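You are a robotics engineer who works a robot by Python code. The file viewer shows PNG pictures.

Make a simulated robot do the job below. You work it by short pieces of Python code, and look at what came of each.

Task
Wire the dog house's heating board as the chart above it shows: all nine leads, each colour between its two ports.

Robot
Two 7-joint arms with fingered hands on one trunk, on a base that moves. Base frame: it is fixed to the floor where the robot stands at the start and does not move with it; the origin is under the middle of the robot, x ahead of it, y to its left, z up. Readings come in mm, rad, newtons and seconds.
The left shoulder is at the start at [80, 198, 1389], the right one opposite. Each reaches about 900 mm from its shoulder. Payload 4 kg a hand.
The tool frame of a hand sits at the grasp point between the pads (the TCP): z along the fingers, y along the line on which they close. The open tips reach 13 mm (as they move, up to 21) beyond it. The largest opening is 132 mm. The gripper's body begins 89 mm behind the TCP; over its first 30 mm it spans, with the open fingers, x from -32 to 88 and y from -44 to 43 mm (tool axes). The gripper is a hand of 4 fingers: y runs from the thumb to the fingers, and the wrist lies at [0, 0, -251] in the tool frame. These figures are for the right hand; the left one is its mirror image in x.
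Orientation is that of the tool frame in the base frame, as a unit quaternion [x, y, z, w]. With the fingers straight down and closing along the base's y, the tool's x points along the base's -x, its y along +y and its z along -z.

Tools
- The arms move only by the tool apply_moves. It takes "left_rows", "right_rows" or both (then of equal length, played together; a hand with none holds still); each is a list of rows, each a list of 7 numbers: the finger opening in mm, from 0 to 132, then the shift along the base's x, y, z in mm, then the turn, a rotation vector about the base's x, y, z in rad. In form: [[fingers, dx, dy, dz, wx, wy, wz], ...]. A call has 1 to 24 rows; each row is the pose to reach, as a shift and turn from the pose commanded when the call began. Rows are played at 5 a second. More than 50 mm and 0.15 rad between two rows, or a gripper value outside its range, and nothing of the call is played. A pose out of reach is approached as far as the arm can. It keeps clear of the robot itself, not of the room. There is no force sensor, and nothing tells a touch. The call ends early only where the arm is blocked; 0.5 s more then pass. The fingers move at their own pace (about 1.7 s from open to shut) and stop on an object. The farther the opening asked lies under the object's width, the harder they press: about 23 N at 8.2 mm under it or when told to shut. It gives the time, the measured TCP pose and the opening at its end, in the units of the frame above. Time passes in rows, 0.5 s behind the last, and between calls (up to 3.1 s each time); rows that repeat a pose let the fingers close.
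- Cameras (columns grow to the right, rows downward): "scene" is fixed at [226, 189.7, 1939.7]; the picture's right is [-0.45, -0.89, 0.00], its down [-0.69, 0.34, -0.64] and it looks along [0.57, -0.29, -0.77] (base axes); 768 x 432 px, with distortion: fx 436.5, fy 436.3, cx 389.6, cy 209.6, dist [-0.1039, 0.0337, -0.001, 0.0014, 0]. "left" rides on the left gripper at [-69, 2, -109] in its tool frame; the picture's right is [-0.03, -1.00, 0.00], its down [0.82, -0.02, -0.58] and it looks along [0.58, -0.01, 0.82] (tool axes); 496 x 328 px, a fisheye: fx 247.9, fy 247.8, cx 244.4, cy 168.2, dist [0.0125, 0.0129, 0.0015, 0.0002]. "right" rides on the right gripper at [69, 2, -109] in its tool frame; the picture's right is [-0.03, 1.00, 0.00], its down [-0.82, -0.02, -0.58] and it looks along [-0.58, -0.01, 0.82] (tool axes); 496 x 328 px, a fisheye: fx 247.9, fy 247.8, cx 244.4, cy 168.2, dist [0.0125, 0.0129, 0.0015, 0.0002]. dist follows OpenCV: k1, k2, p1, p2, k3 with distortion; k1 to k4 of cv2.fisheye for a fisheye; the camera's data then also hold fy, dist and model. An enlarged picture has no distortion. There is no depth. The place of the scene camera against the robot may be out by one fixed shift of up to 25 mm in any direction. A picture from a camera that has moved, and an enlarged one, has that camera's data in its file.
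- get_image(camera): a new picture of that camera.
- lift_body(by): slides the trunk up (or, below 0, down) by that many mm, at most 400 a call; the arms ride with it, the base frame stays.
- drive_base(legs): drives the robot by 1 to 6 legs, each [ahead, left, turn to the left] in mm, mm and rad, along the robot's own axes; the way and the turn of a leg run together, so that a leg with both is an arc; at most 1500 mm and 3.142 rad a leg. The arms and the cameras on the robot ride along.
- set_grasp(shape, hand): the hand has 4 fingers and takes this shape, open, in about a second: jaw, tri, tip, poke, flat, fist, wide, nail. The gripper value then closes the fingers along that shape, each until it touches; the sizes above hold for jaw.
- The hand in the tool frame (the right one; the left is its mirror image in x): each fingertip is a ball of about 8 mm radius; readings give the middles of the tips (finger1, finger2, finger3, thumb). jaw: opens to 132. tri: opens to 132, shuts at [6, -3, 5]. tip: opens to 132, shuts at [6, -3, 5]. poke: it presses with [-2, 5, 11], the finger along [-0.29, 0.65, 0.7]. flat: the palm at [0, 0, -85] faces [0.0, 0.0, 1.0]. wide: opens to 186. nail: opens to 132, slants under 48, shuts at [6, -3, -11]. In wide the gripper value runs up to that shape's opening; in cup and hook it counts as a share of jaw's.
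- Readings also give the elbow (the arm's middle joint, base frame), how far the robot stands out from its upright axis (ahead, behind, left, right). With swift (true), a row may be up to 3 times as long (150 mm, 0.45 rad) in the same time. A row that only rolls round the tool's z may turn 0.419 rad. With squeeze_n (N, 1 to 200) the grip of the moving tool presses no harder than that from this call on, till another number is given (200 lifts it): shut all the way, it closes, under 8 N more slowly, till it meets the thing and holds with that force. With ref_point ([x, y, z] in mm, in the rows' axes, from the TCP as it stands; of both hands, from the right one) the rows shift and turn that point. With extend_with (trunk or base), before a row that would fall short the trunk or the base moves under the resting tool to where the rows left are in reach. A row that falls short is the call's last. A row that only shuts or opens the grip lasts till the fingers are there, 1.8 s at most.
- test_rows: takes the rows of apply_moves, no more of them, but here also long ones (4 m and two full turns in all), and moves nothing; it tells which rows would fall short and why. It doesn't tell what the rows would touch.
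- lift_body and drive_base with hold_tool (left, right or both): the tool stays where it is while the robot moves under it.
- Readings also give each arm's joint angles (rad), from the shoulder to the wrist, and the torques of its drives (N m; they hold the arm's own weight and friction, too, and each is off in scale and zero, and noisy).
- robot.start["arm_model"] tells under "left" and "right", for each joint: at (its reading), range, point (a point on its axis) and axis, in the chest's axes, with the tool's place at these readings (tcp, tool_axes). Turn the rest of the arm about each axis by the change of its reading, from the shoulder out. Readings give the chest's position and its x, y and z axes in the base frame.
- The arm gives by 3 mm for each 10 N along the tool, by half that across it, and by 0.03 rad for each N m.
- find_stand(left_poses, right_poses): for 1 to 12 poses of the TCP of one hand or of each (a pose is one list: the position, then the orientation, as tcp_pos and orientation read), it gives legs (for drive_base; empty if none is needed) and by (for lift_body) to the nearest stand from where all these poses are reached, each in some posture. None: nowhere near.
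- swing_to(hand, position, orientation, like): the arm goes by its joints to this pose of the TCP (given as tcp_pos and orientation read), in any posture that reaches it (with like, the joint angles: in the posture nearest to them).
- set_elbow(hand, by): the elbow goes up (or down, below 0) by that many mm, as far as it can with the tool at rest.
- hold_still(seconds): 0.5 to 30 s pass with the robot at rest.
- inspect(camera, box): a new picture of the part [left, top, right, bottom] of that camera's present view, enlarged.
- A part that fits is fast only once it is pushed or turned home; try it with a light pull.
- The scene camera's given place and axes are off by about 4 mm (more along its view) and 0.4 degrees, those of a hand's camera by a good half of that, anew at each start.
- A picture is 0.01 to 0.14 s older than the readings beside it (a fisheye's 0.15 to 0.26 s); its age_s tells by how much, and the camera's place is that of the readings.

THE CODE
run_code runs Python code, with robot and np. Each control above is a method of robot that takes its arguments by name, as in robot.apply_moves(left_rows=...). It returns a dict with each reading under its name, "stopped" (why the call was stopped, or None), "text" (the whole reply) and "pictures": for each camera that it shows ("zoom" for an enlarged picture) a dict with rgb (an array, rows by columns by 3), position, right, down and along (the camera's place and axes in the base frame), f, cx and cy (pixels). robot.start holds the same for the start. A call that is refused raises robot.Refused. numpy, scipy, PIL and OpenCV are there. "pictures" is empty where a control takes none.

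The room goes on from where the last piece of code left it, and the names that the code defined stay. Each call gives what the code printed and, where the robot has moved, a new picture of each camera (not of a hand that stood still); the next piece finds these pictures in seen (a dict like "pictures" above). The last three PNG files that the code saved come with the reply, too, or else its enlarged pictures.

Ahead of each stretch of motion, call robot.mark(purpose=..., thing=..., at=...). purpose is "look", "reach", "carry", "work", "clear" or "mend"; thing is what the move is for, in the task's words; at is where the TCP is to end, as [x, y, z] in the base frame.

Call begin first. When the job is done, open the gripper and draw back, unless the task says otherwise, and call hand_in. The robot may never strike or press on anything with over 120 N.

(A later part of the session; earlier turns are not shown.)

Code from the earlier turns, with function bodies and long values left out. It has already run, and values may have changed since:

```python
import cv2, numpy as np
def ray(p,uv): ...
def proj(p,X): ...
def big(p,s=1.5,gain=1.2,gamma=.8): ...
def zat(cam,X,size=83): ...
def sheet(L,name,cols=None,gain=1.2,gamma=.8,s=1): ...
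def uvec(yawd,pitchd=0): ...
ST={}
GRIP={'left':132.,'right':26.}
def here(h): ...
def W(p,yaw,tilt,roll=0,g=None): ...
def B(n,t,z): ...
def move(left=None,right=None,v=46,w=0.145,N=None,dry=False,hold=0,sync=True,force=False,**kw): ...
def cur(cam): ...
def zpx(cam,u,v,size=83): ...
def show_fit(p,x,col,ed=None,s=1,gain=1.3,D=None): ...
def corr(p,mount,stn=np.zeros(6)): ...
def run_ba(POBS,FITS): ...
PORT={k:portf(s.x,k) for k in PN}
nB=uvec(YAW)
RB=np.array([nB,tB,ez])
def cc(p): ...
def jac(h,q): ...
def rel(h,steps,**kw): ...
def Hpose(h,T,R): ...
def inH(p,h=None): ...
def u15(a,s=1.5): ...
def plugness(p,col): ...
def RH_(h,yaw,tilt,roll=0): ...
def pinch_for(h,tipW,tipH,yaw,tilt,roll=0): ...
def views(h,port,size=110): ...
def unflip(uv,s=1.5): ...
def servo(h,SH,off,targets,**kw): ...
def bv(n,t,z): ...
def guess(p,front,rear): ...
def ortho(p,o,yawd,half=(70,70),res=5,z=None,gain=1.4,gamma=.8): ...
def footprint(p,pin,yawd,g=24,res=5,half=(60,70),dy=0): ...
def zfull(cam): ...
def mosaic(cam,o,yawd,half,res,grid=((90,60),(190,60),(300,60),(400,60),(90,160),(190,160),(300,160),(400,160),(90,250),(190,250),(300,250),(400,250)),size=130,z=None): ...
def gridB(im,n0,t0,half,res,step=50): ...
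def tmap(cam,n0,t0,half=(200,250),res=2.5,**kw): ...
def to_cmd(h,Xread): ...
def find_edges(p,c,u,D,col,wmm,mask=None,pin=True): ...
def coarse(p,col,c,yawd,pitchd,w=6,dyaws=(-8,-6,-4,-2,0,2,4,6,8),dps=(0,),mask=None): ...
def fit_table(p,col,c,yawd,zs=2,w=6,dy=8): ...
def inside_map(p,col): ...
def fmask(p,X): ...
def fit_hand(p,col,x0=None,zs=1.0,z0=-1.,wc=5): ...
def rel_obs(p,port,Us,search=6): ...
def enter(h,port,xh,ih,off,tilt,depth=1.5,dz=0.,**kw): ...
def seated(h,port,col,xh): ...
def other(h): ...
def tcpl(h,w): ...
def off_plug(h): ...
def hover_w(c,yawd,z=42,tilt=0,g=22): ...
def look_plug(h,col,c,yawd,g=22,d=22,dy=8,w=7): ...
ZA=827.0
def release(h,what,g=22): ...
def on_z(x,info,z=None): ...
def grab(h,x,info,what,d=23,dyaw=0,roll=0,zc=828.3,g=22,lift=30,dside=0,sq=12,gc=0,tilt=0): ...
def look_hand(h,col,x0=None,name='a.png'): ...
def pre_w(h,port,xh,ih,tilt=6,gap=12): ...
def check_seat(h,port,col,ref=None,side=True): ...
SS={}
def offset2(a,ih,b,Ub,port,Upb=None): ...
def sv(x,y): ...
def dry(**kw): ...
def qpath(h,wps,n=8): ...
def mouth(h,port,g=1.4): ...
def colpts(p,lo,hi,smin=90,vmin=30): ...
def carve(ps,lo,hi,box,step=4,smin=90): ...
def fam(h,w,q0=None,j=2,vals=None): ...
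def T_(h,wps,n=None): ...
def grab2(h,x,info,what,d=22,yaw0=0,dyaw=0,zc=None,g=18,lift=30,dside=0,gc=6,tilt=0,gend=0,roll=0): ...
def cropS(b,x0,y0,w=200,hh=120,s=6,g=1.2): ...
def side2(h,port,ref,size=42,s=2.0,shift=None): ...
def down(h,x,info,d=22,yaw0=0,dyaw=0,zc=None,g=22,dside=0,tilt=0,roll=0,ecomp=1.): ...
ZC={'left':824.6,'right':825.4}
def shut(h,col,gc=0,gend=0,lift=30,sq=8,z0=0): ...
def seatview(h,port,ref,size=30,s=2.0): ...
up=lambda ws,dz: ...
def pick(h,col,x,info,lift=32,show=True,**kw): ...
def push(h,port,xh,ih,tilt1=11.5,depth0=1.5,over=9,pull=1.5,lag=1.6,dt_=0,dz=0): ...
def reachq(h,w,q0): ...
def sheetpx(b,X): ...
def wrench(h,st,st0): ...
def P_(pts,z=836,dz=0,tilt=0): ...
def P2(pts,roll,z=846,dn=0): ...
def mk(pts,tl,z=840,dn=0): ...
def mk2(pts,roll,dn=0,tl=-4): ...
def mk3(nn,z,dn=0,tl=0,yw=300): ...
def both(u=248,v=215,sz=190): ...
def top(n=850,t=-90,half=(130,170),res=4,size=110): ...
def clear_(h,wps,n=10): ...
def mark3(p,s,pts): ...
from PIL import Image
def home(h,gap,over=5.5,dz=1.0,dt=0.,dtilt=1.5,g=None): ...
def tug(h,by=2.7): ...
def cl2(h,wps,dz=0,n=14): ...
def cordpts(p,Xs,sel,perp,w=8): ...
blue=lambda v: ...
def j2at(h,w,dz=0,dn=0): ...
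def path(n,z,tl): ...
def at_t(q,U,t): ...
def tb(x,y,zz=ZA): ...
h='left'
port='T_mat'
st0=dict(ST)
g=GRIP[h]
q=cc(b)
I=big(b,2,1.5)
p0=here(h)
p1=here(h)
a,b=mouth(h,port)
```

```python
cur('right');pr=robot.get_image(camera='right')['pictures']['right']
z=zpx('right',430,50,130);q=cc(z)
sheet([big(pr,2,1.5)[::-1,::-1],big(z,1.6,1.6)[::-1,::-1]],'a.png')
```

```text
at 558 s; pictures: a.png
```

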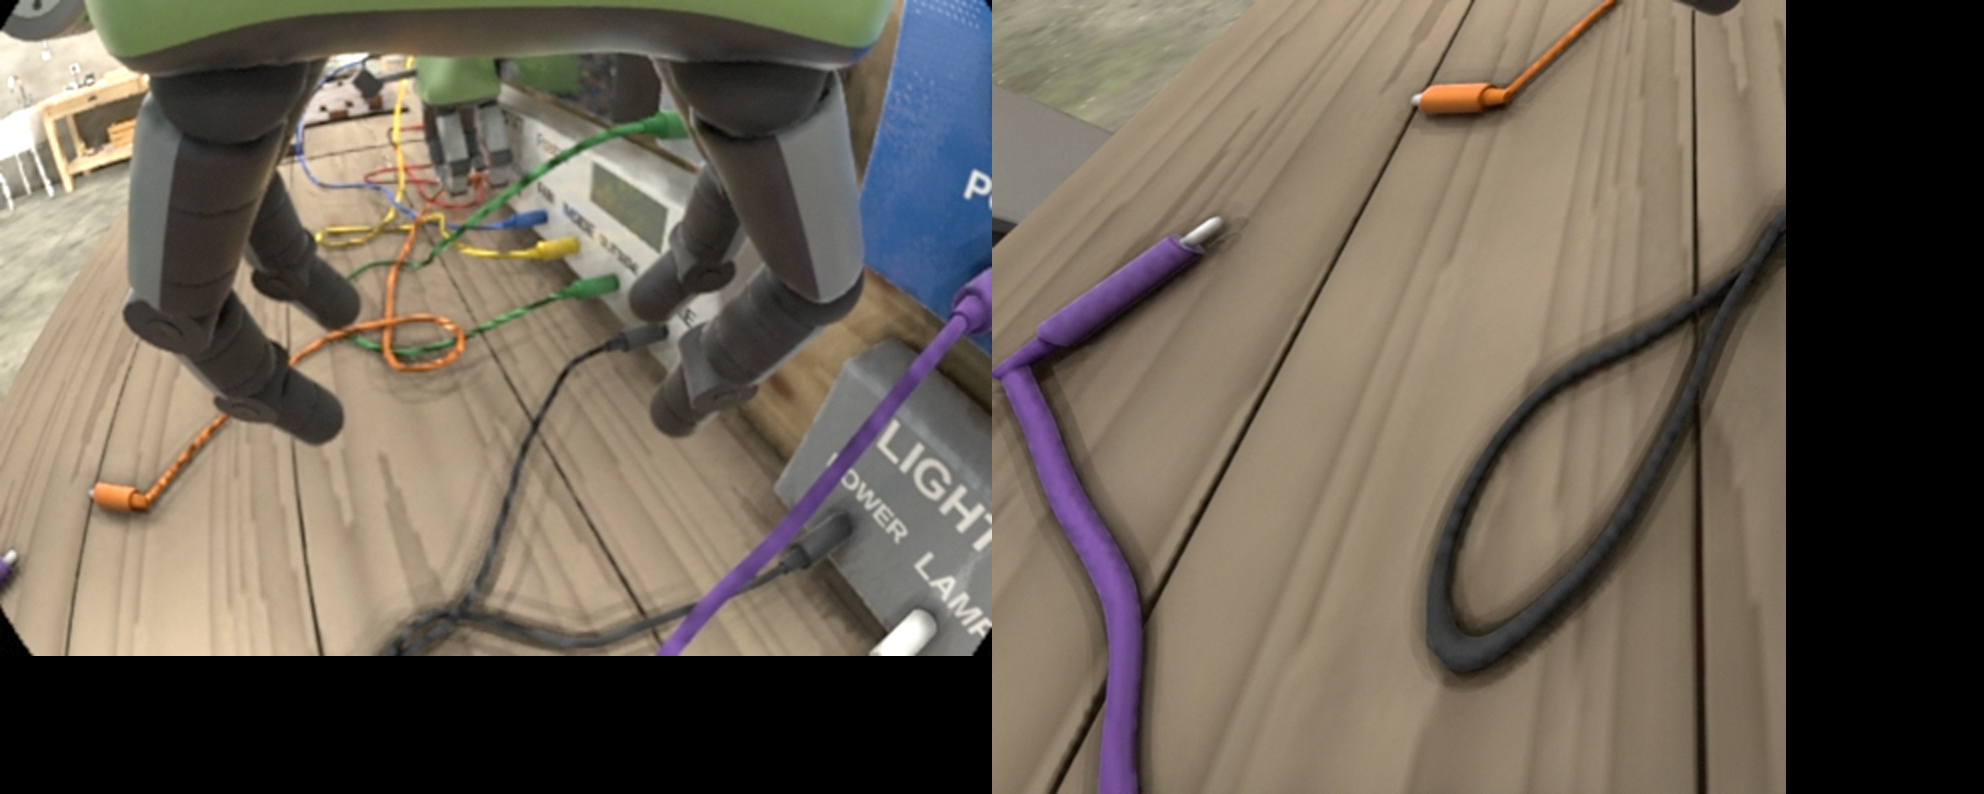

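```python
N_=z['rgb'].shape[0]
def tb2(x,y,zz=ZA):
    U=np.array([N_-1-(x-992)/1.6,N_-1-y/1.6]);d=ray(q,U);o=q['position'];return RB@(o+d*(zz-o[2])/d[2])
for nm,p in dict(Eface=(1424,100),Etail=(1485,98),Eend=(1507,96),Ecord=(1610,3),Pface=(1188,247),Ptail=(1052,333),Pend=(1003,370),Pc1=(1060,490),Pc2=(1120,600),Pc3=(1120,780)).items(): print(nm,tb2(*p))
wp=[W(B(955,-39,900),369,5,g=22),W(B(850,-130,945),372,3,g=22),W(B(700,-265,925),385,0,g=22),W(B(586,-348,872),404,0,g=22),W(B(593,-342,824),404,0)]
print(T_('left',wp))
for wr in ([W(B(860,-480,1040),70,18,g=80)],[W(B(880,-440,1020),75,18,g=80)],[W(B(885,-372,968),79,30,g=80)],[W(B(900,-400,1010),80,25,g=80)]):
    try: dry(left=wp,right=wr)
    except Exception as e: print(e)
```

```text
Eface [ 670.03 -294.73  827.  ]
Etail [ 698.7  -304.77  827.  ]
Eend [ 708.87 -307.6   827.  ]
Ecord [ 750.37 -259.34  827.  ]
Pface [ 610.45 -335.06  827.  ]
Ptail [ 587.19 -351.52  827.  ]
Pend [ 581.74 -358.63  827.  ]
Pc1 [ 625.43 -400.22  827.  ]
Pc2 [ 658.15 -430.31  827.  ]
Pc3 [ 678.6  -459.77  827.  ]
left hand would fall short: row 14, 15 (row 14: the arm would meet the other arm; short by 40.0 mm and 0.017 rad; another posture of the arm reaches the last pose; with extend_with the robot looks for a place from which the rows are in reach)
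15 every row is in reach
15 every row is in reach
15 every row is in reach
15 every row is in reach
at 558 s; pictures: scene
```

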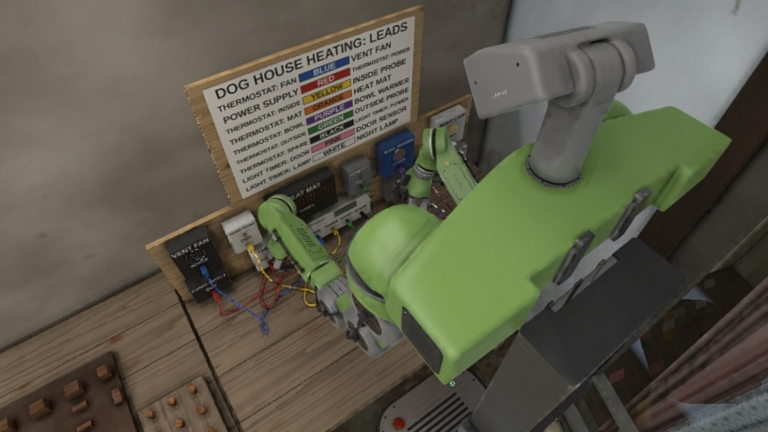

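```python
for w_ in (W(B(885,-372,968),79,18),W(B(910,-430,1030),83,26),W(B(905,-520,1030),85,26),W(B(900,-580,1030),86,24),W(B(900,-520,1040),86,32)):
    cl2('right',[w_],0,1)
```

```text
[ 885. -372.  968.] d428 j2 -0.04 j3 0.45 j4 1.65 j5 2.47 j6 2.51 j7 -0.54 e0 el[ 567. -450. 1081.]
[ 910. -430. 1030.] d441 j2 0.01 j3 0.67 j4 1.43 j5 2.45 j6 2.76 j7 -0.92 e0 el[ 604. -480. 1113.]
[ 905. -520. 1030.] d469 j2 0.01 j3 0.87 j4 1.13 j5 2.40 j6 2.81 j7 -1.22 e0 el[ 612. -513. 1141.]
[ 900. -580. 1030.] d491 j2 0.07 j3 0.94 j4 0.94 j5 2.35 j6 2.81 j7 -1.38 e0 el[ 621. -537. 1162.]
[ 900. -520. 1040.] d473 j2 -0.00 j3 0.91 j4 1.08 j5 2.48 j6 2.84 j7 -1.27 e0 el[ 609. -520. 1145.]
at 558 s; pictures: none, as the robot has not moved
```

```python
wr=[W(B(885,-390,1020),80,22,g=80),W(B(903,-515,1027),85,25,g=80)]
wl=[W(B(970,-39,897),369,5,g=20),W(B(850,-130,945),374,3,g=22),W(B(720,-245,930),387,0,g=22)]
wl2=[W(B(586,-350,872),405,0,g=22)]
print(T_('right',wr),T_('left',wl))
robot.mark(purpose='clear',thing='orange plug in the MAT port',at=tcpl('left',wl[0]))
r=rel(h,[(GRIP[h],bv(2.2,0,0)),(19,bv(2.2,0,0))],squeeze_n=12)
robot.mark(purpose='reach',thing='purple plug',at=tcpl('left',wl2[-1]))
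r=move(left=wl,right=wr,sync=False);print(r['stopped'])
t1=T_('left',wl2+[W(B(593,-346,824),410,0)]);print(t1)
if t1.startswith('every'):
    r=move(left=wl2,sync=False,hold=1);print(r['stopped'])
    port='T_bowl';x,info=look_plug('left','purple',B(610,-335,ZA),44,g=22,d=21,w=12,dy=14);print(RB@x[:3])
```

```text
every row is in reach every row is in reach
left at [990.2  115.01 867.71 368.5    4.94  -0.02] err [ 0.51 -1.17 -0.13  0.09 -0.26 -0.02] grip 19.9 tq [-0.8, 13.16, 11.63, 5.64, -0.18, 0.15, 0.05]
left n 10 at [ 747.74 -129.55  930.12  387.07    0.05    0.22] err [-1.72 -0.16  0.12  0.07  0.05  0.22] grip 21.7
right n 10 at [ 973.58 -367.71 1024.96   84.98   25.41    0.22] err [ 1.15 -0.25 -2.04 -0.02  0.41  0.22] grip 79.7
None
every row is in reach
left n 6 at [ 633.41 -254.77  871.33  405.18    0.09    0.21] err [-0.12 -0.72 -0.67  0.18  0.09  0.21] grip 21.7
None
purple fit [ 647.79 -231.07  828.14   54.78    0.34] rms 0.32 n 61 score 0.45 sd [0.21 0.26 0.38]
[ 603.69 -329.52  828.14]
at 566 s; pictures: scene, right, left, a.png
```

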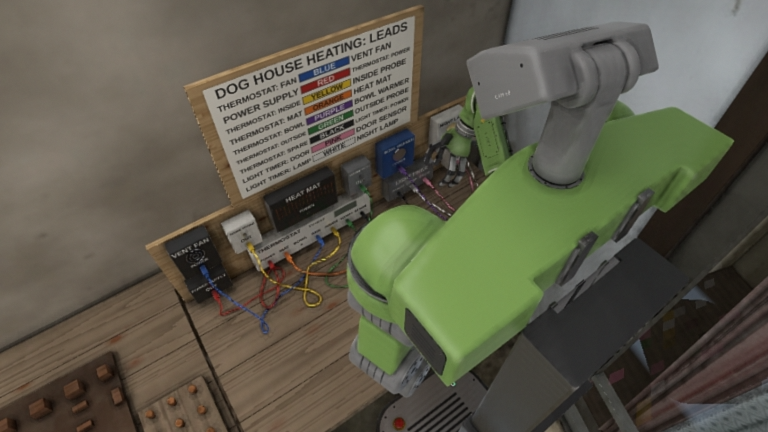

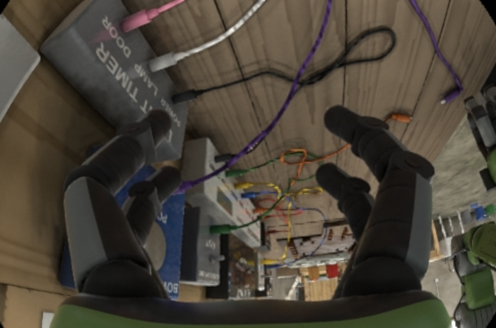

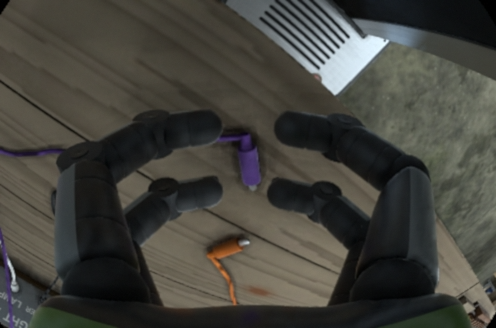

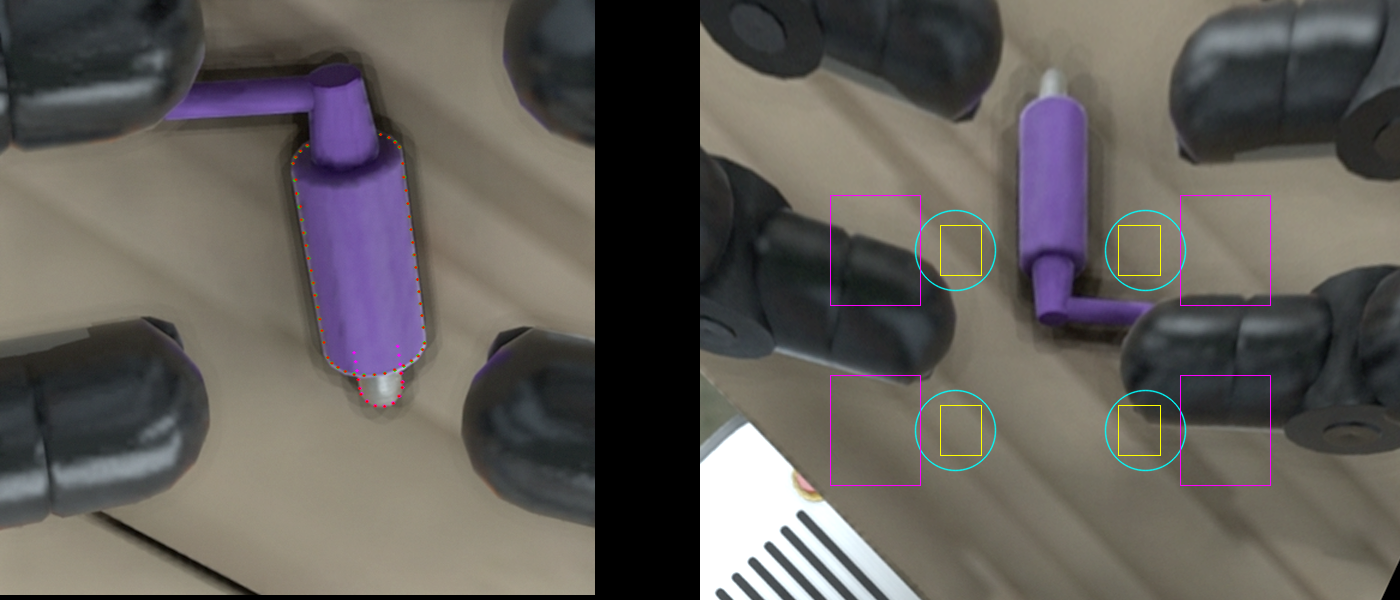

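```python
c=on_z(x,info);pc=c-20.5*uvec(x[3]);pc[2]=ZC[h]
t1=T_(h,[W(pc+[0,0,15],x[3]+360,0),W(pc,x[3]+360,0),W(pc+[0,0,30],x[3]+360,0)]);print(t1);cl2(h,[W(pc,x[3]+360,0)],0,2)
if t1.startswith('every'): xh,ih=pick('left','purple',x,info,d=20.5,g=22,gc=6,lift=18,zc=ZC[h]+.5)
```

```text
every row is in reach
[ 588. -347.  848.] d440 j2 -0.14 j3 0.17 j4 1.77 j5 2.33 j6 2.26 j7 2.73 e0 el[ 480.  -68. 1055.]
[ 590. -344.  825.] d456 j2 -0.13 j3 0.12 j4 1.73 j5 2.40 j6 2.14 j7 2.88 e0 el[ 479.  -66. 1054.]
left at [ 636.73 -246.54  842.02  414.62    0.05    0.1 ] err [ 0.12  0.16 -1.08 -0.05  0.05  0.1 ] grip 8.7 tq [-0.39, 6.54, 8.0, 5.14, -0.14, 0.28, -0.01]
tips [[-17.7, 3.8, -15.1], [17.9, 12.1, -12.3], [19.4, -12.9, -12.0], [-18.9, -9.4, -14.9]]
purple in hand [20.5  -0.5   0.46  0.47  2.73] sd [0.51 0.05 0.38 0.29 1.15] rms 0.43 n 34 b [ 0.   -0.67 -0.52] S [27.29 -0.44  0.78]
at 568 s; pictures: scene, left, a.png
```

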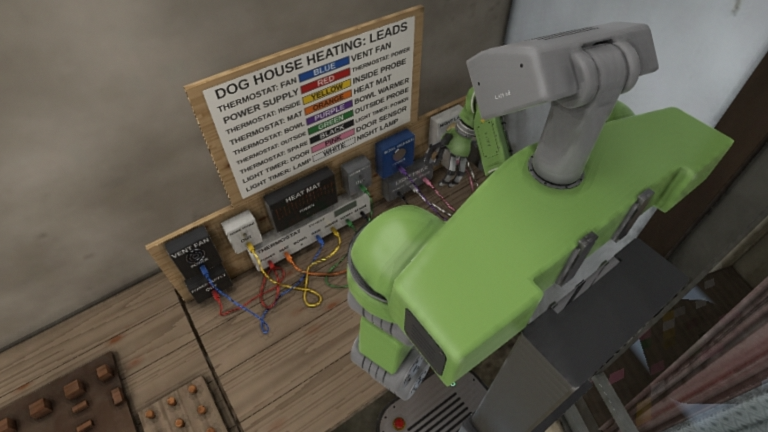

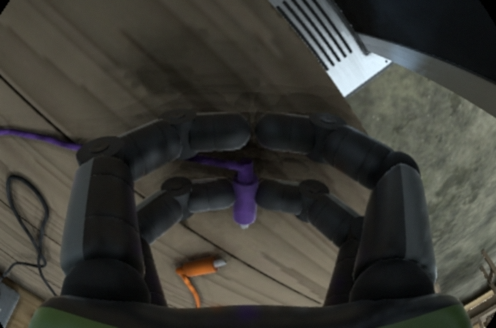

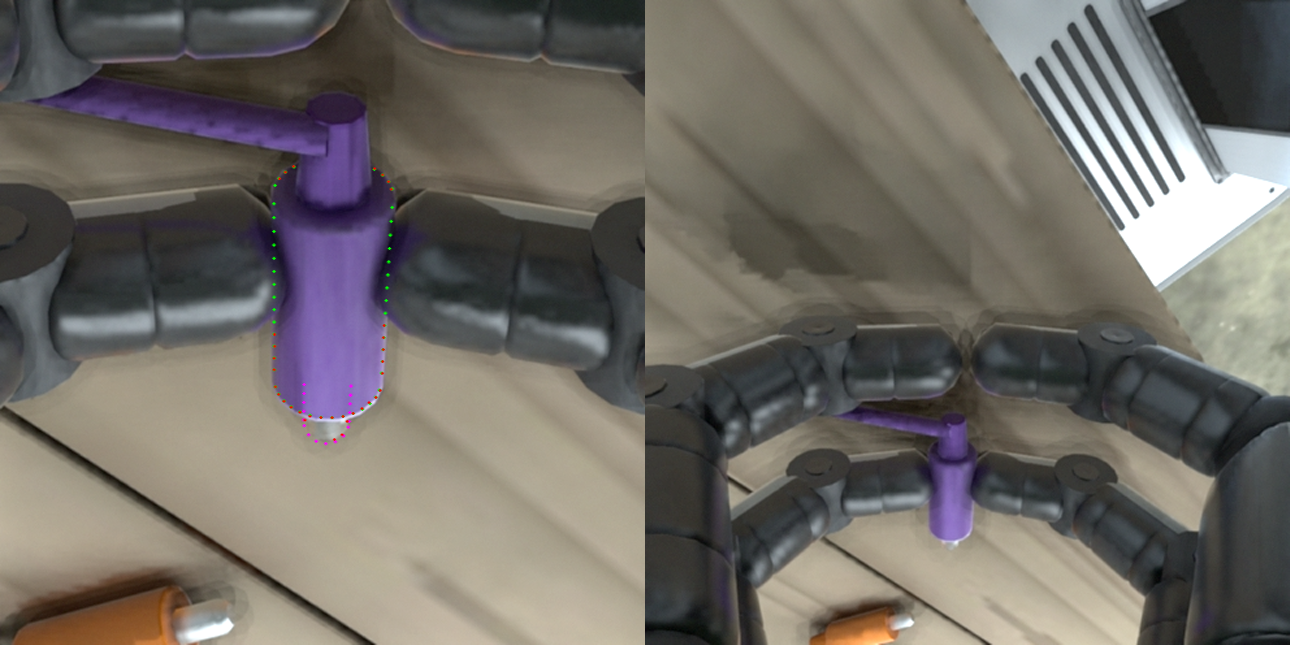

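```python
ih['S']=np.array([28.,-.4,-1.])
pw=pre_w(h,port,xh,ih,tilt=2.0,gap=13);print(pw,RB@pw[:3])
wps=[W(B(620,-325,895),408,0,g=2),W(B(725,-232,942),390,0,g=2),W(B(850,-130,930),373,1,g=2),W(B(935,-96,888),369,2,g=2),(pw,2.)]
t1=T_(h,wps);print(t1,T_(h,up(wps,15)));cl2(h,wps,0,8)
if t1.startswith('every'):
    robot.mark(purpose='carry',thing='purple plug to the thermostat BOWL port',at=tcpl(h,pw))
    r=rel(h,[(2,[0,0,2]),(2,[0,0,12])],squeeze_n=30);print(r[h+'_fingertips'])
    r=move(left=wps,v=40,sync=False,hold=1);print(r['stopped'])
    a,b=views(h,port);xh,ih=fit_hand(a,'purple',xh)
    sheet([show_fit(ih['q'],xh,'purple',ih['eds'][0],1.5,1.4),big(b,1.5,1.2)[::-1,::-1]],'a.png')
```

```text
[971.49  60.4  865.89 368.53   2.     0.  ] [968.98 -92.26 865.89]
every row is in reach every row is in reach
[ 622. -324.  896.] d401 j2 -0.25 j3 0.37 j4 1.81 j5 2.16 j6 2.50 j7 2.39 e0 el[ 481.  -65. 1063.]
[ 665. -286.  926.] d373 j2 -0.39 j3 0.60 j4 1.78 j5 2.05 j6 2.63 j7 1.96 e0 el[ 478.  -57. 1076.]
[ 711. -244.  941.] d362 j2 -0.48 j3 0.76 j4 1.72 j5 2.03 j6 2.66 j7 1.60 e0 el[ 478.  -55. 1088.]
[ 759. -201.  941.] d371 j2 -0.47 j3 0.82 j4 1.63 j5 2.07 j6 2.61 j7 1.29 e0 el[ 487.  -59. 1093.]
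[ 808. -159.  936.] d393 j2 -0.41 j3 0.83 j4 1.53 j5 2.12 j6 2.54 j7 1.04 e0 el[ 508.  -63. 1096.]
[ 861. -124.  927.] d431 j2 -0.26 j3 0.78 j4 1.40 j5 2.20 j6 2.44 j7 0.89 e0 el[ 545.  -66. 1098.]
[ 915. -101.  900.] d485 j2 -0.06 j3 0.63 j4 1.24 j5 2.34 j6 2.24 j7 0.90 e0 el[ 586.  -65. 1100.]
[969. -92. 866.] d548 j2 0.20 j3 0.45 j4 1.02 j5 2.48 j6 2.00 j7 0.98 e0 el[ 637.  -66. 1111.]
left at [ 636.83 -247.24  853.72  414.62    0.05    0.1 ] err [ 0.22 -0.54 -1.38 -0.05  0.05  0.1 ] grip 6.9 tq [-0.24, 6.42, 7.92, 5.35, -0.13, 0.28, 0.0]
[[-18.0, 3.6, -14.8], [18.6, 10.6, -13.1], [17.4, -10.9, -12.9], [-19.7, -7.1, -14.9]]
left n 15 at [970.14  61.01 865.57 368.49   1.84  -0.02] err [-1.34  0.6  -0.32 -0.04 -0.16 -0.02] grip 6.8
None
purple in hand [20.68 -0.68  0.5   0.21  2.52] sd [0.49 0.06 0.39 0.26 0.93] rms 0.84 n 36 b [ 0.   -0.75 -0.41] S [27.48 -0.65  0.8 ]
at 573 s; pictures: scene, left, a.png
```

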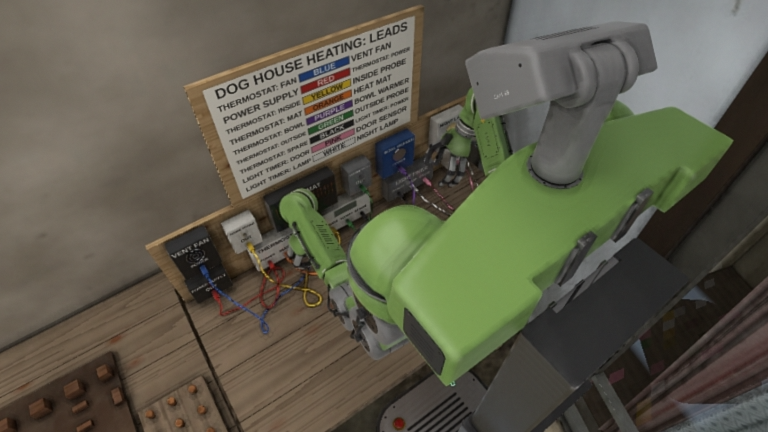

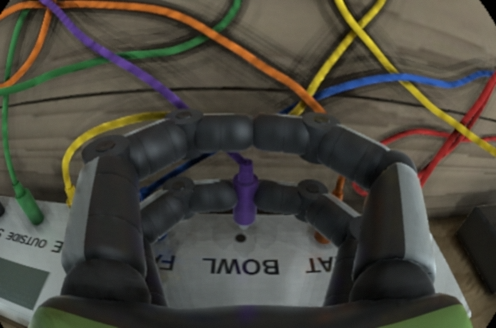

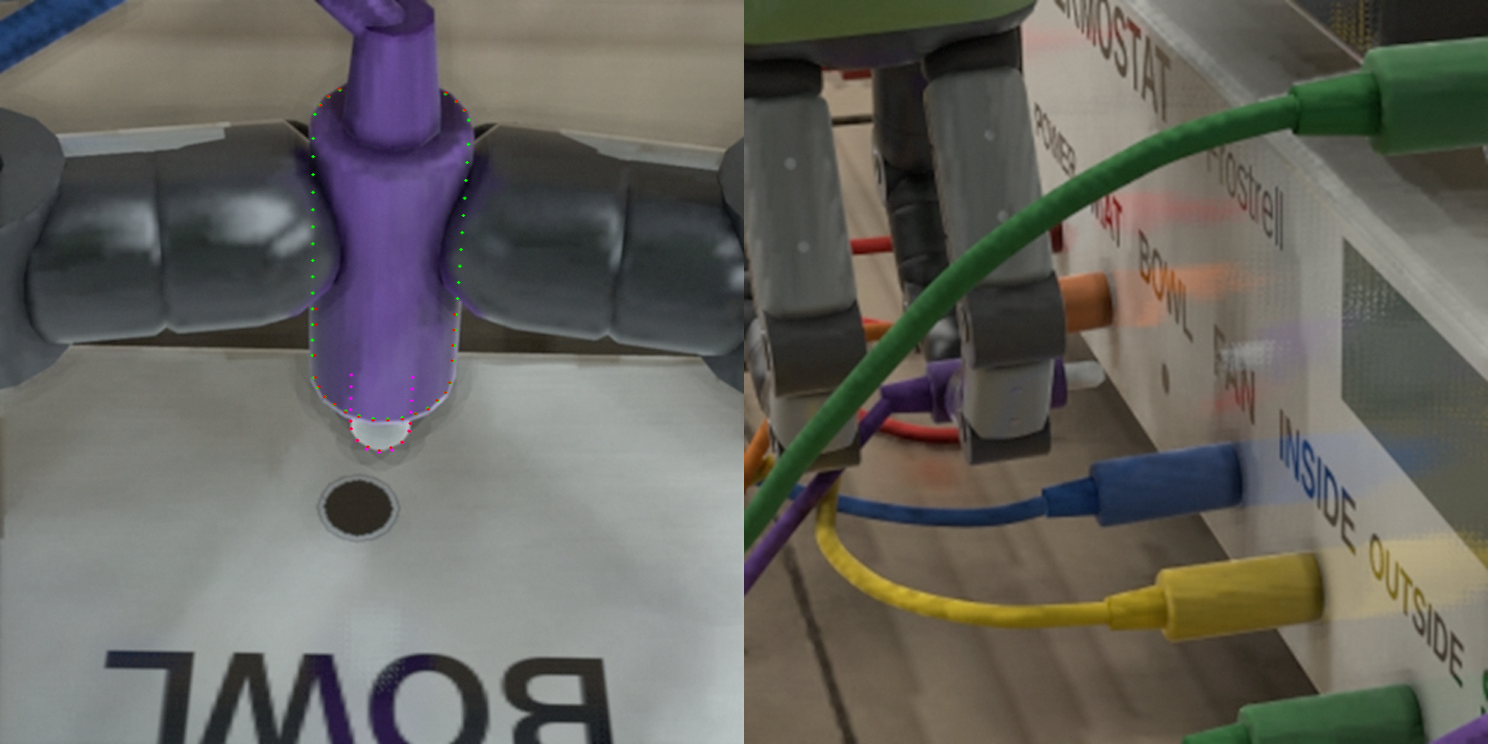

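```python
Image.fromarray(cropS(b,880,330,310,110,6,g=1.5)).save('a.png')
```

```text
at 573 s; pictures: a.png
```

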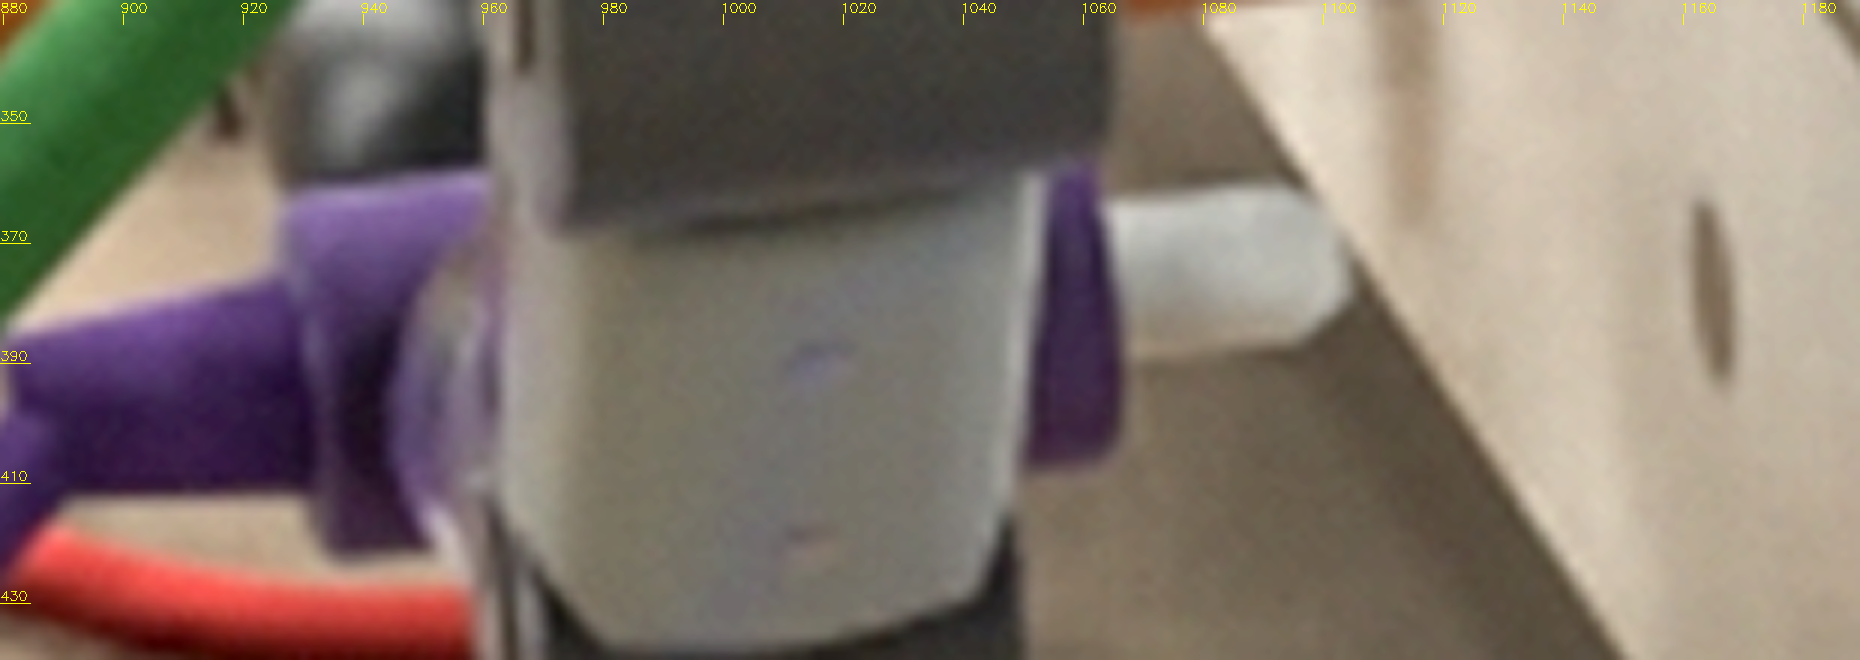

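```python
off=offset2(a,ih,b,sv(1091,373.3),port,sv(1165,378.5))
q=dict(cc(b));q['position']=q['position']+SS['sideshift']
tipB=RB@PORT[port]+off;tail=at_t(q,sv(932,392),tipB[1]);print(tipB,tail,np.degrees(np.arctan2(tipB[2]-tail[2],tipB[0]-tail[0])),np.linalg.norm(tipB-tail))
print(RB@here(h)[:3])
```

```text
own port r 3.27 e 0.020 cam shift [-0.65  1.29 -0.87] mono [-15.46   1.83   2.02]
side port r 3.23 e 0.216 cam shift [-3.57  1.4   1.21] two views [-15.68   1.82   2.17] [0.03, 0.03]
[994.32 -91.06 866.54] [960.2  -91.06 866.16] 0.6338299778646066 34.11741083154474
[967.75 -91.45 865.57]
at 573 s; pictures: none, as the robot has not moved
```

```python
ih['S']=np.array([26.6,-.5,0.])
r=enter(h,port,xh,ih,off,2.0,depth=2,dz=0.8)
a,b=mouth(h,port)
```

```text
left at [987.84  61.54 863.67 368.6    1.84  -0.02] err [-1.41  0.29 -0.84 -0.18 -0.16 -0.02] grip 3.0 tq [-0.66, 15.3, 12.25, 6.51, -0.04, -0.54, 0.08]
at 574 s; pictures: scene, left, a.png
```

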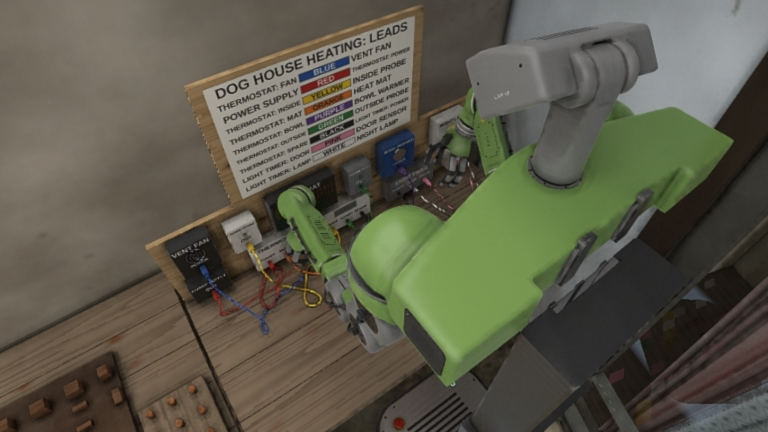

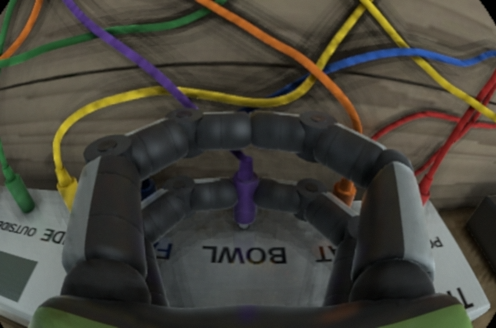

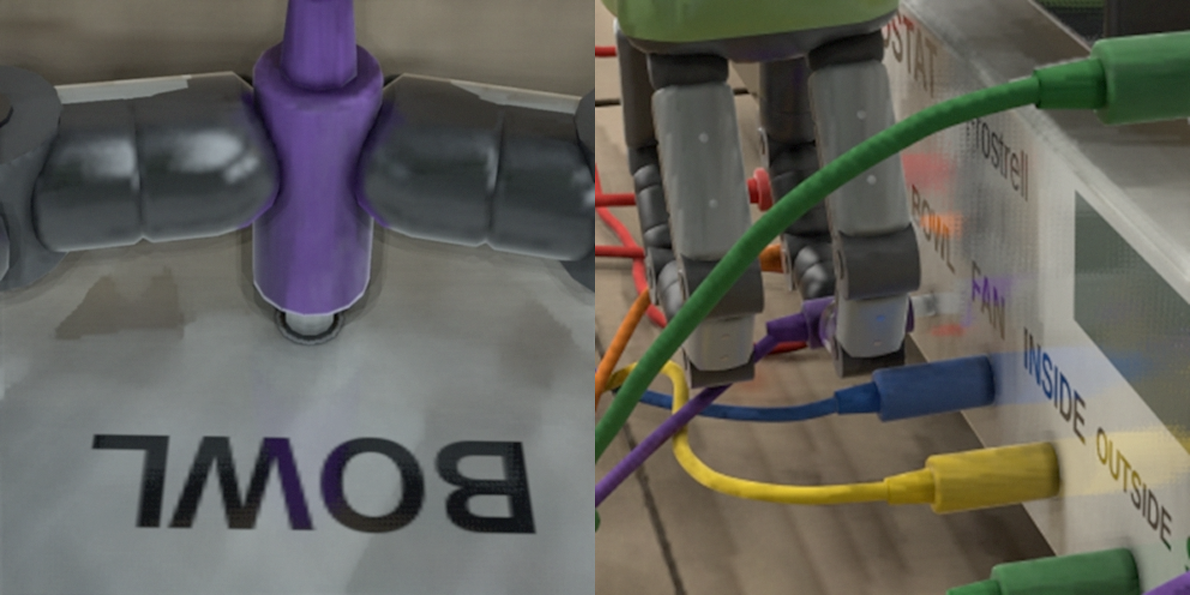

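```python
st0=dict(ST);p0=here(h);g=GRIP[h]
st=[(g,bv(1.5,0,1.6),[0,.2,0]),(g,bv(4.2,0,2.4),[0,.5,0]),(g,bv(7,0,3.0),[0,.8,0]),(g,bv(9.6,0,3.6),[0,1.1,0]),(g,bv(12,0,4),[0,1.2,0]),(g,bv(12,0,4),[0,1.2,0])]
r=rel(h,st,squeeze_n=30)
print(RB@(here(h)-p0)[:3],wrench(h,ST,st0)[0])
a,b=mouth(h,port)
```

```text
left at [994.4   61.77 864.52 368.83   2.99  -0.  ] err [-6.71 -1.36 -3.99  0.05 -0.21 -0.  ] grip 2.4 tq [0.17, 21.09, 15.67, 8.96, -0.39, -2.3, 0.03]
[ 6.51 -0.8   0.85] [9.66 0.62 0.35]
at 576 s; pictures: scene, left, a.png
```

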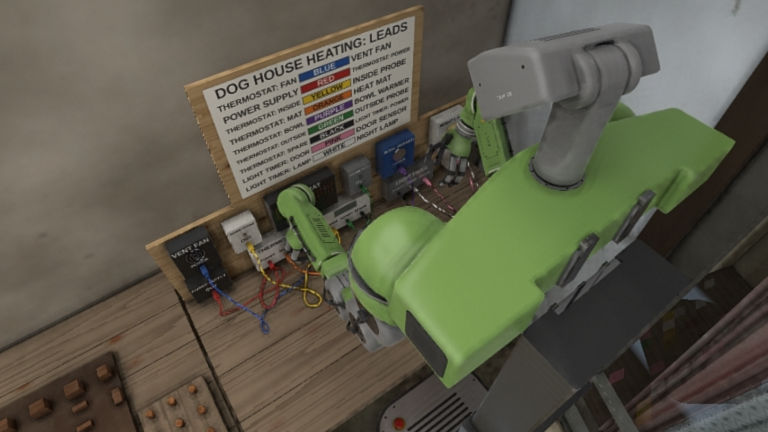

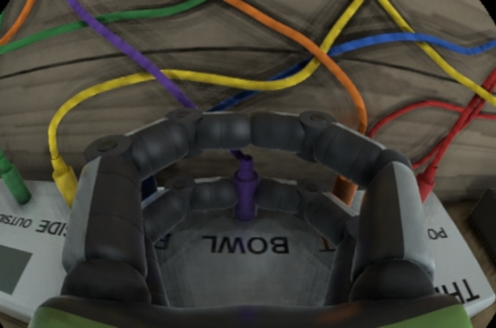

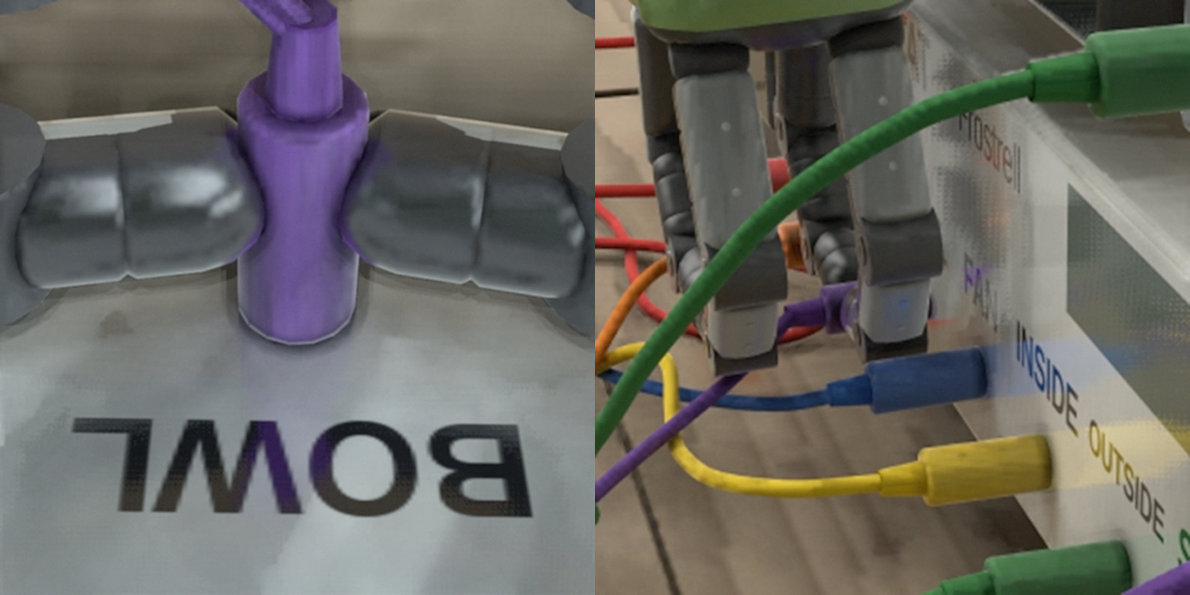

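```python
p1=here(h)
r=tug(h,4.0);print(RB@(here(h)-p1)[:3],wrench(h,ST,st0)[0])
a,b=mouth(h,port)
pr=robot.get_image(camera='right')['pictures']['right']
z=zat('right',B(760,-280,827),150);q=cc(z)
sheet([big(pr,2,1.5)[::-1,::-1],big(z,1.6,1.6)[::-1,::-1]],'b.png')
```

```text
left at [993.53  63.   865.13 368.6    3.33  -0.02] err [ 3.14  1.56 -0.39 -0.18  0.13 -0.02] grip 2.4 tq [-0.58, 10.81, 9.56, 4.71, -0.11, 0.79, 0.02]
[-0.66  1.34  0.6 ] [-8.22  0.92  0.44]
at 576 s; pictures: scene, right, a.png, b.png
```

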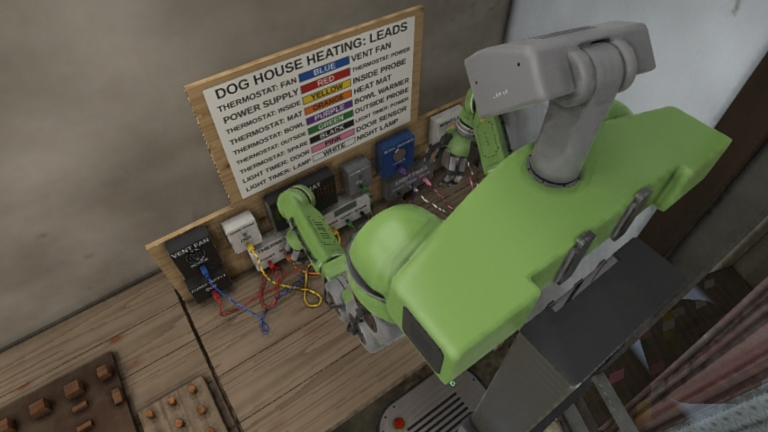

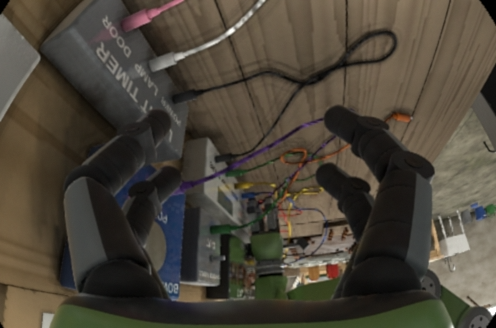

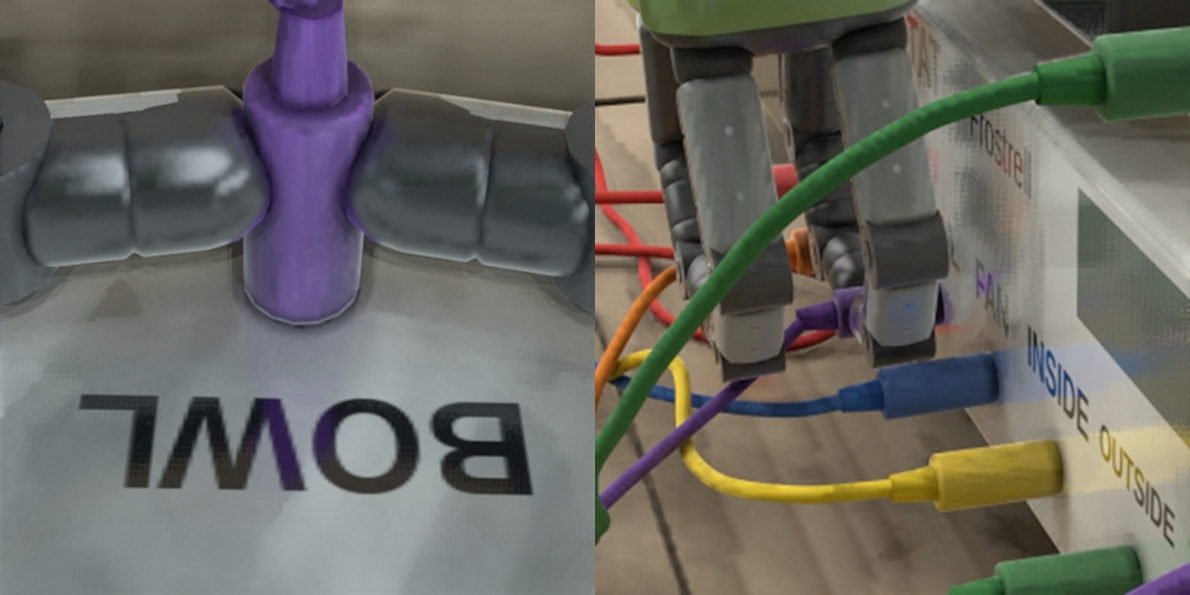

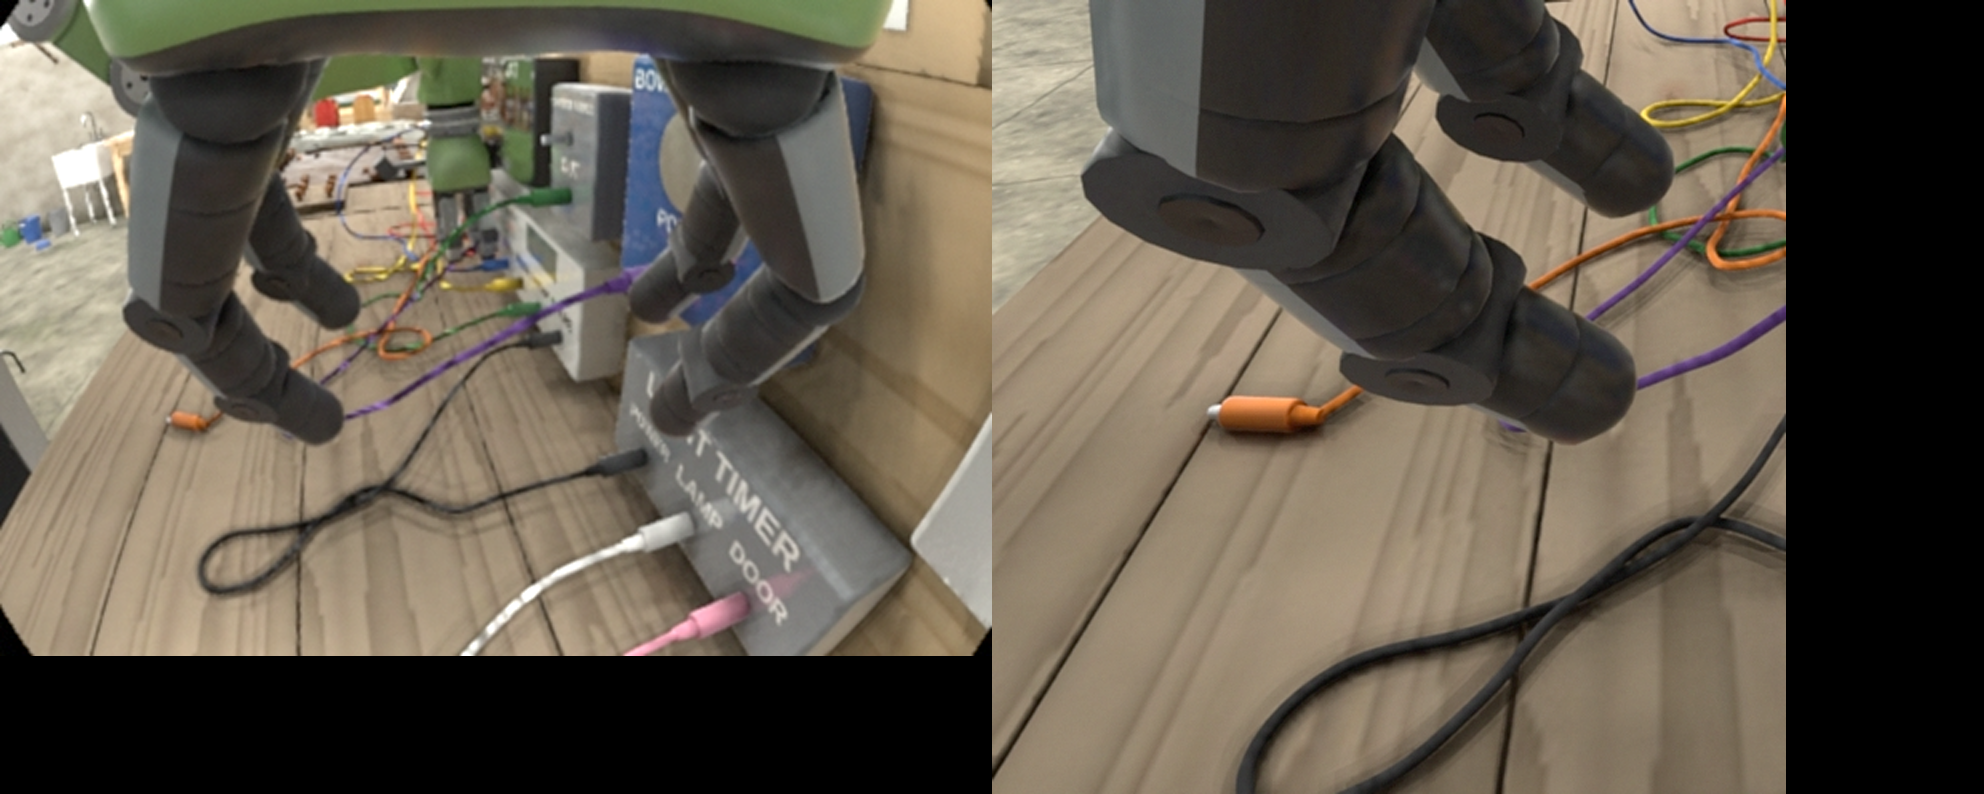

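```python
N_=z['rgb'].shape[0]
for nm,p in dict(Eface=(1222,413),Etail=(1292,414),Eend=(1320,414),Papex=(1510,428)).items(): print(nm,tb2(*p))
wl=[W(B(968,-93,897),367,3,g=20),W(B(870,-135,940),318,2,g=22),W(B(790,-205,938),262,0,g=22)]
wl2=[W(B(735,-270,912),212,0,g=22),W(B(697,-301,872),172,0,g=22)]
print(T_(h,wl),T_(h,up(wl,15)));cl2(h,wl+wl2,0,12)
```

```text
Eface [ 671.16 -295.11  827.  ]
Etail [ 698.5  -303.64  827.  ]
Eend [ 709.32 -306.78  827.  ]
Papex [ 783.46 -336.38  827.  ]
every row is in reach every row is in reach
[939. -97. 916.] d492 j2 0.04 j3 0.57 j4 1.25 j5 2.32 j6 2.28 j7 0.66 e0 el[ 609.  -64. 1104.]
[ 907. -112.  932.] d460 j2 -0.11 j3 0.72 j4 1.30 j5 2.26 j6 2.38 j7 0.32 e0 el[ 584.  -65. 1105.]
[ 881. -128.  939.] d440 j2 -0.22 j3 0.82 j4 1.32 j5 2.24 j6 2.43 j7 0.03 e0 el[ 566.  -65. 1108.]
[ 854. -146.  940.] d425 j2 -0.31 j3 0.90 j4 1.33 j5 2.23 j6 2.44 j7 -0.23 e0 el[ 548.  -66. 1110.]
[ 828. -167.  940.] d414 j2 -0.39 j3 0.97 j4 1.33 j5 2.22 j6 2.44 j7 -0.46 e0 el[ 534.  -68. 1113.]
[ 805. -189.  939.] d407 j2 -0.45 j3 1.02 j4 1.32 j5 2.21 j6 2.43 j7 -0.67 e0 el[ 524.  -69. 1116.]
[ 784. -212.  937.] d403 j2 -0.49 j3 1.06 j4 1.31 j5 2.23 j6 2.40 j7 -0.87 e0 el[ 516.  -70. 1119.]
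[ 764. -235.  931.] d405 j2 -0.50 j3 1.07 j4 1.29 j5 2.26 j6 2.36 j7 -1.05 e0 el[ 512.  -72. 1120.]
[ 746. -258.  920.] d413 j2 -0.50 j3 1.06 j4 1.26 j5 2.30 j6 2.30 j7 -1.21 e0 el[ 511.  -75. 1119.]
[ 729. -276.  907.] d421 j2 -0.49 j3 1.05 j4 1.23 j5 2.34 j6 2.24 j7 -1.39 e0 el[ 509.  -78. 1118.]
[ 713. -290.  891.] d431 j2 -0.48 j3 1.03 j4 1.20 j5 2.39 j6 2.16 j7 -1.57 e0 el[ 507.  -80. 1116.]
[ 697. -301.  872.] d443 j2 -0.47 j3 1.00 j4 1.16 j5 2.43 j6 2.08 j7 -1.75 e0 el[ 505.  -82. 1113.]
at 576 s; pictures: scene
```

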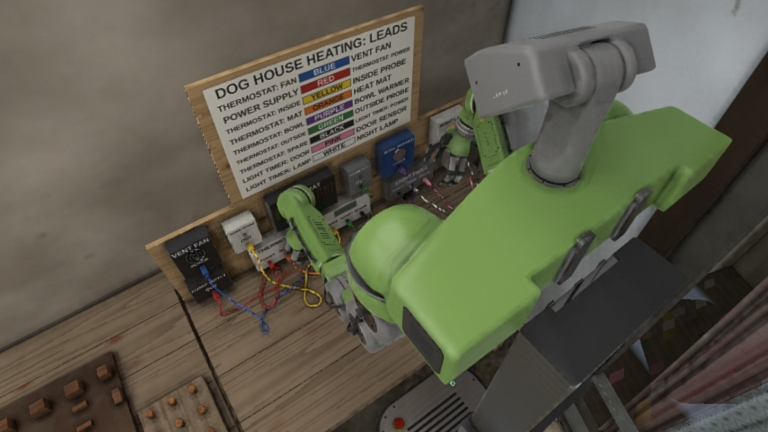

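```python
robot.mark(purpose='clear',thing='purple plug in the BOWL port',at=tcpl('left',wl[0]))
r=rel(h,[(GRIP[h],bv(2.6,0,0)),(19,bv(2.6,0,0))],squeeze_n=12)
robot.mark(purpose='reach',thing='orange plug',at=tcpl('left',wl2[-1]))
r=move(left=wl,sync=False);print(r['stopped'])
r=move(left=wl2,sync=False,hold=1);print(r['stopped'])
port='heatmat';x,info=look_plug('left','orange',B(670,-295,ZA),171,g=22,d=21,w=12,dy=14);print(RB@x[:3])
```

```text
left at [993.25  60.69 864.19 368.83   3.21  -0.13] err [ 0.28 -1.15 -1.33  0.05  0.01 -0.13] grip 18.9 tq [-0.34, 13.17, 11.46, 5.96, -0.12, 0.25, 0.0]
left n 15 at [811.92 -78.23 937.   261.97   0.01  -0.16] err [-0.42  0.72 -1.   -0.03  0.01 -0.16] grip 21.3
None
left n 13 at [ 735.56 -189.16  872.76  171.98   -0.12    0.11] err [ 0.06 -0.86  0.76 -0.02 -0.12  0.11] grip 21.3
None
orange fit [ 706.36 -185.03  826.69  167.32   -0.23] rms 0.35 n 61 score 0.42 sd [0.33 0.06 0.38]
[ 668.73 -293.21  826.69]
at 584 s; pictures: scene, left, a.png
```

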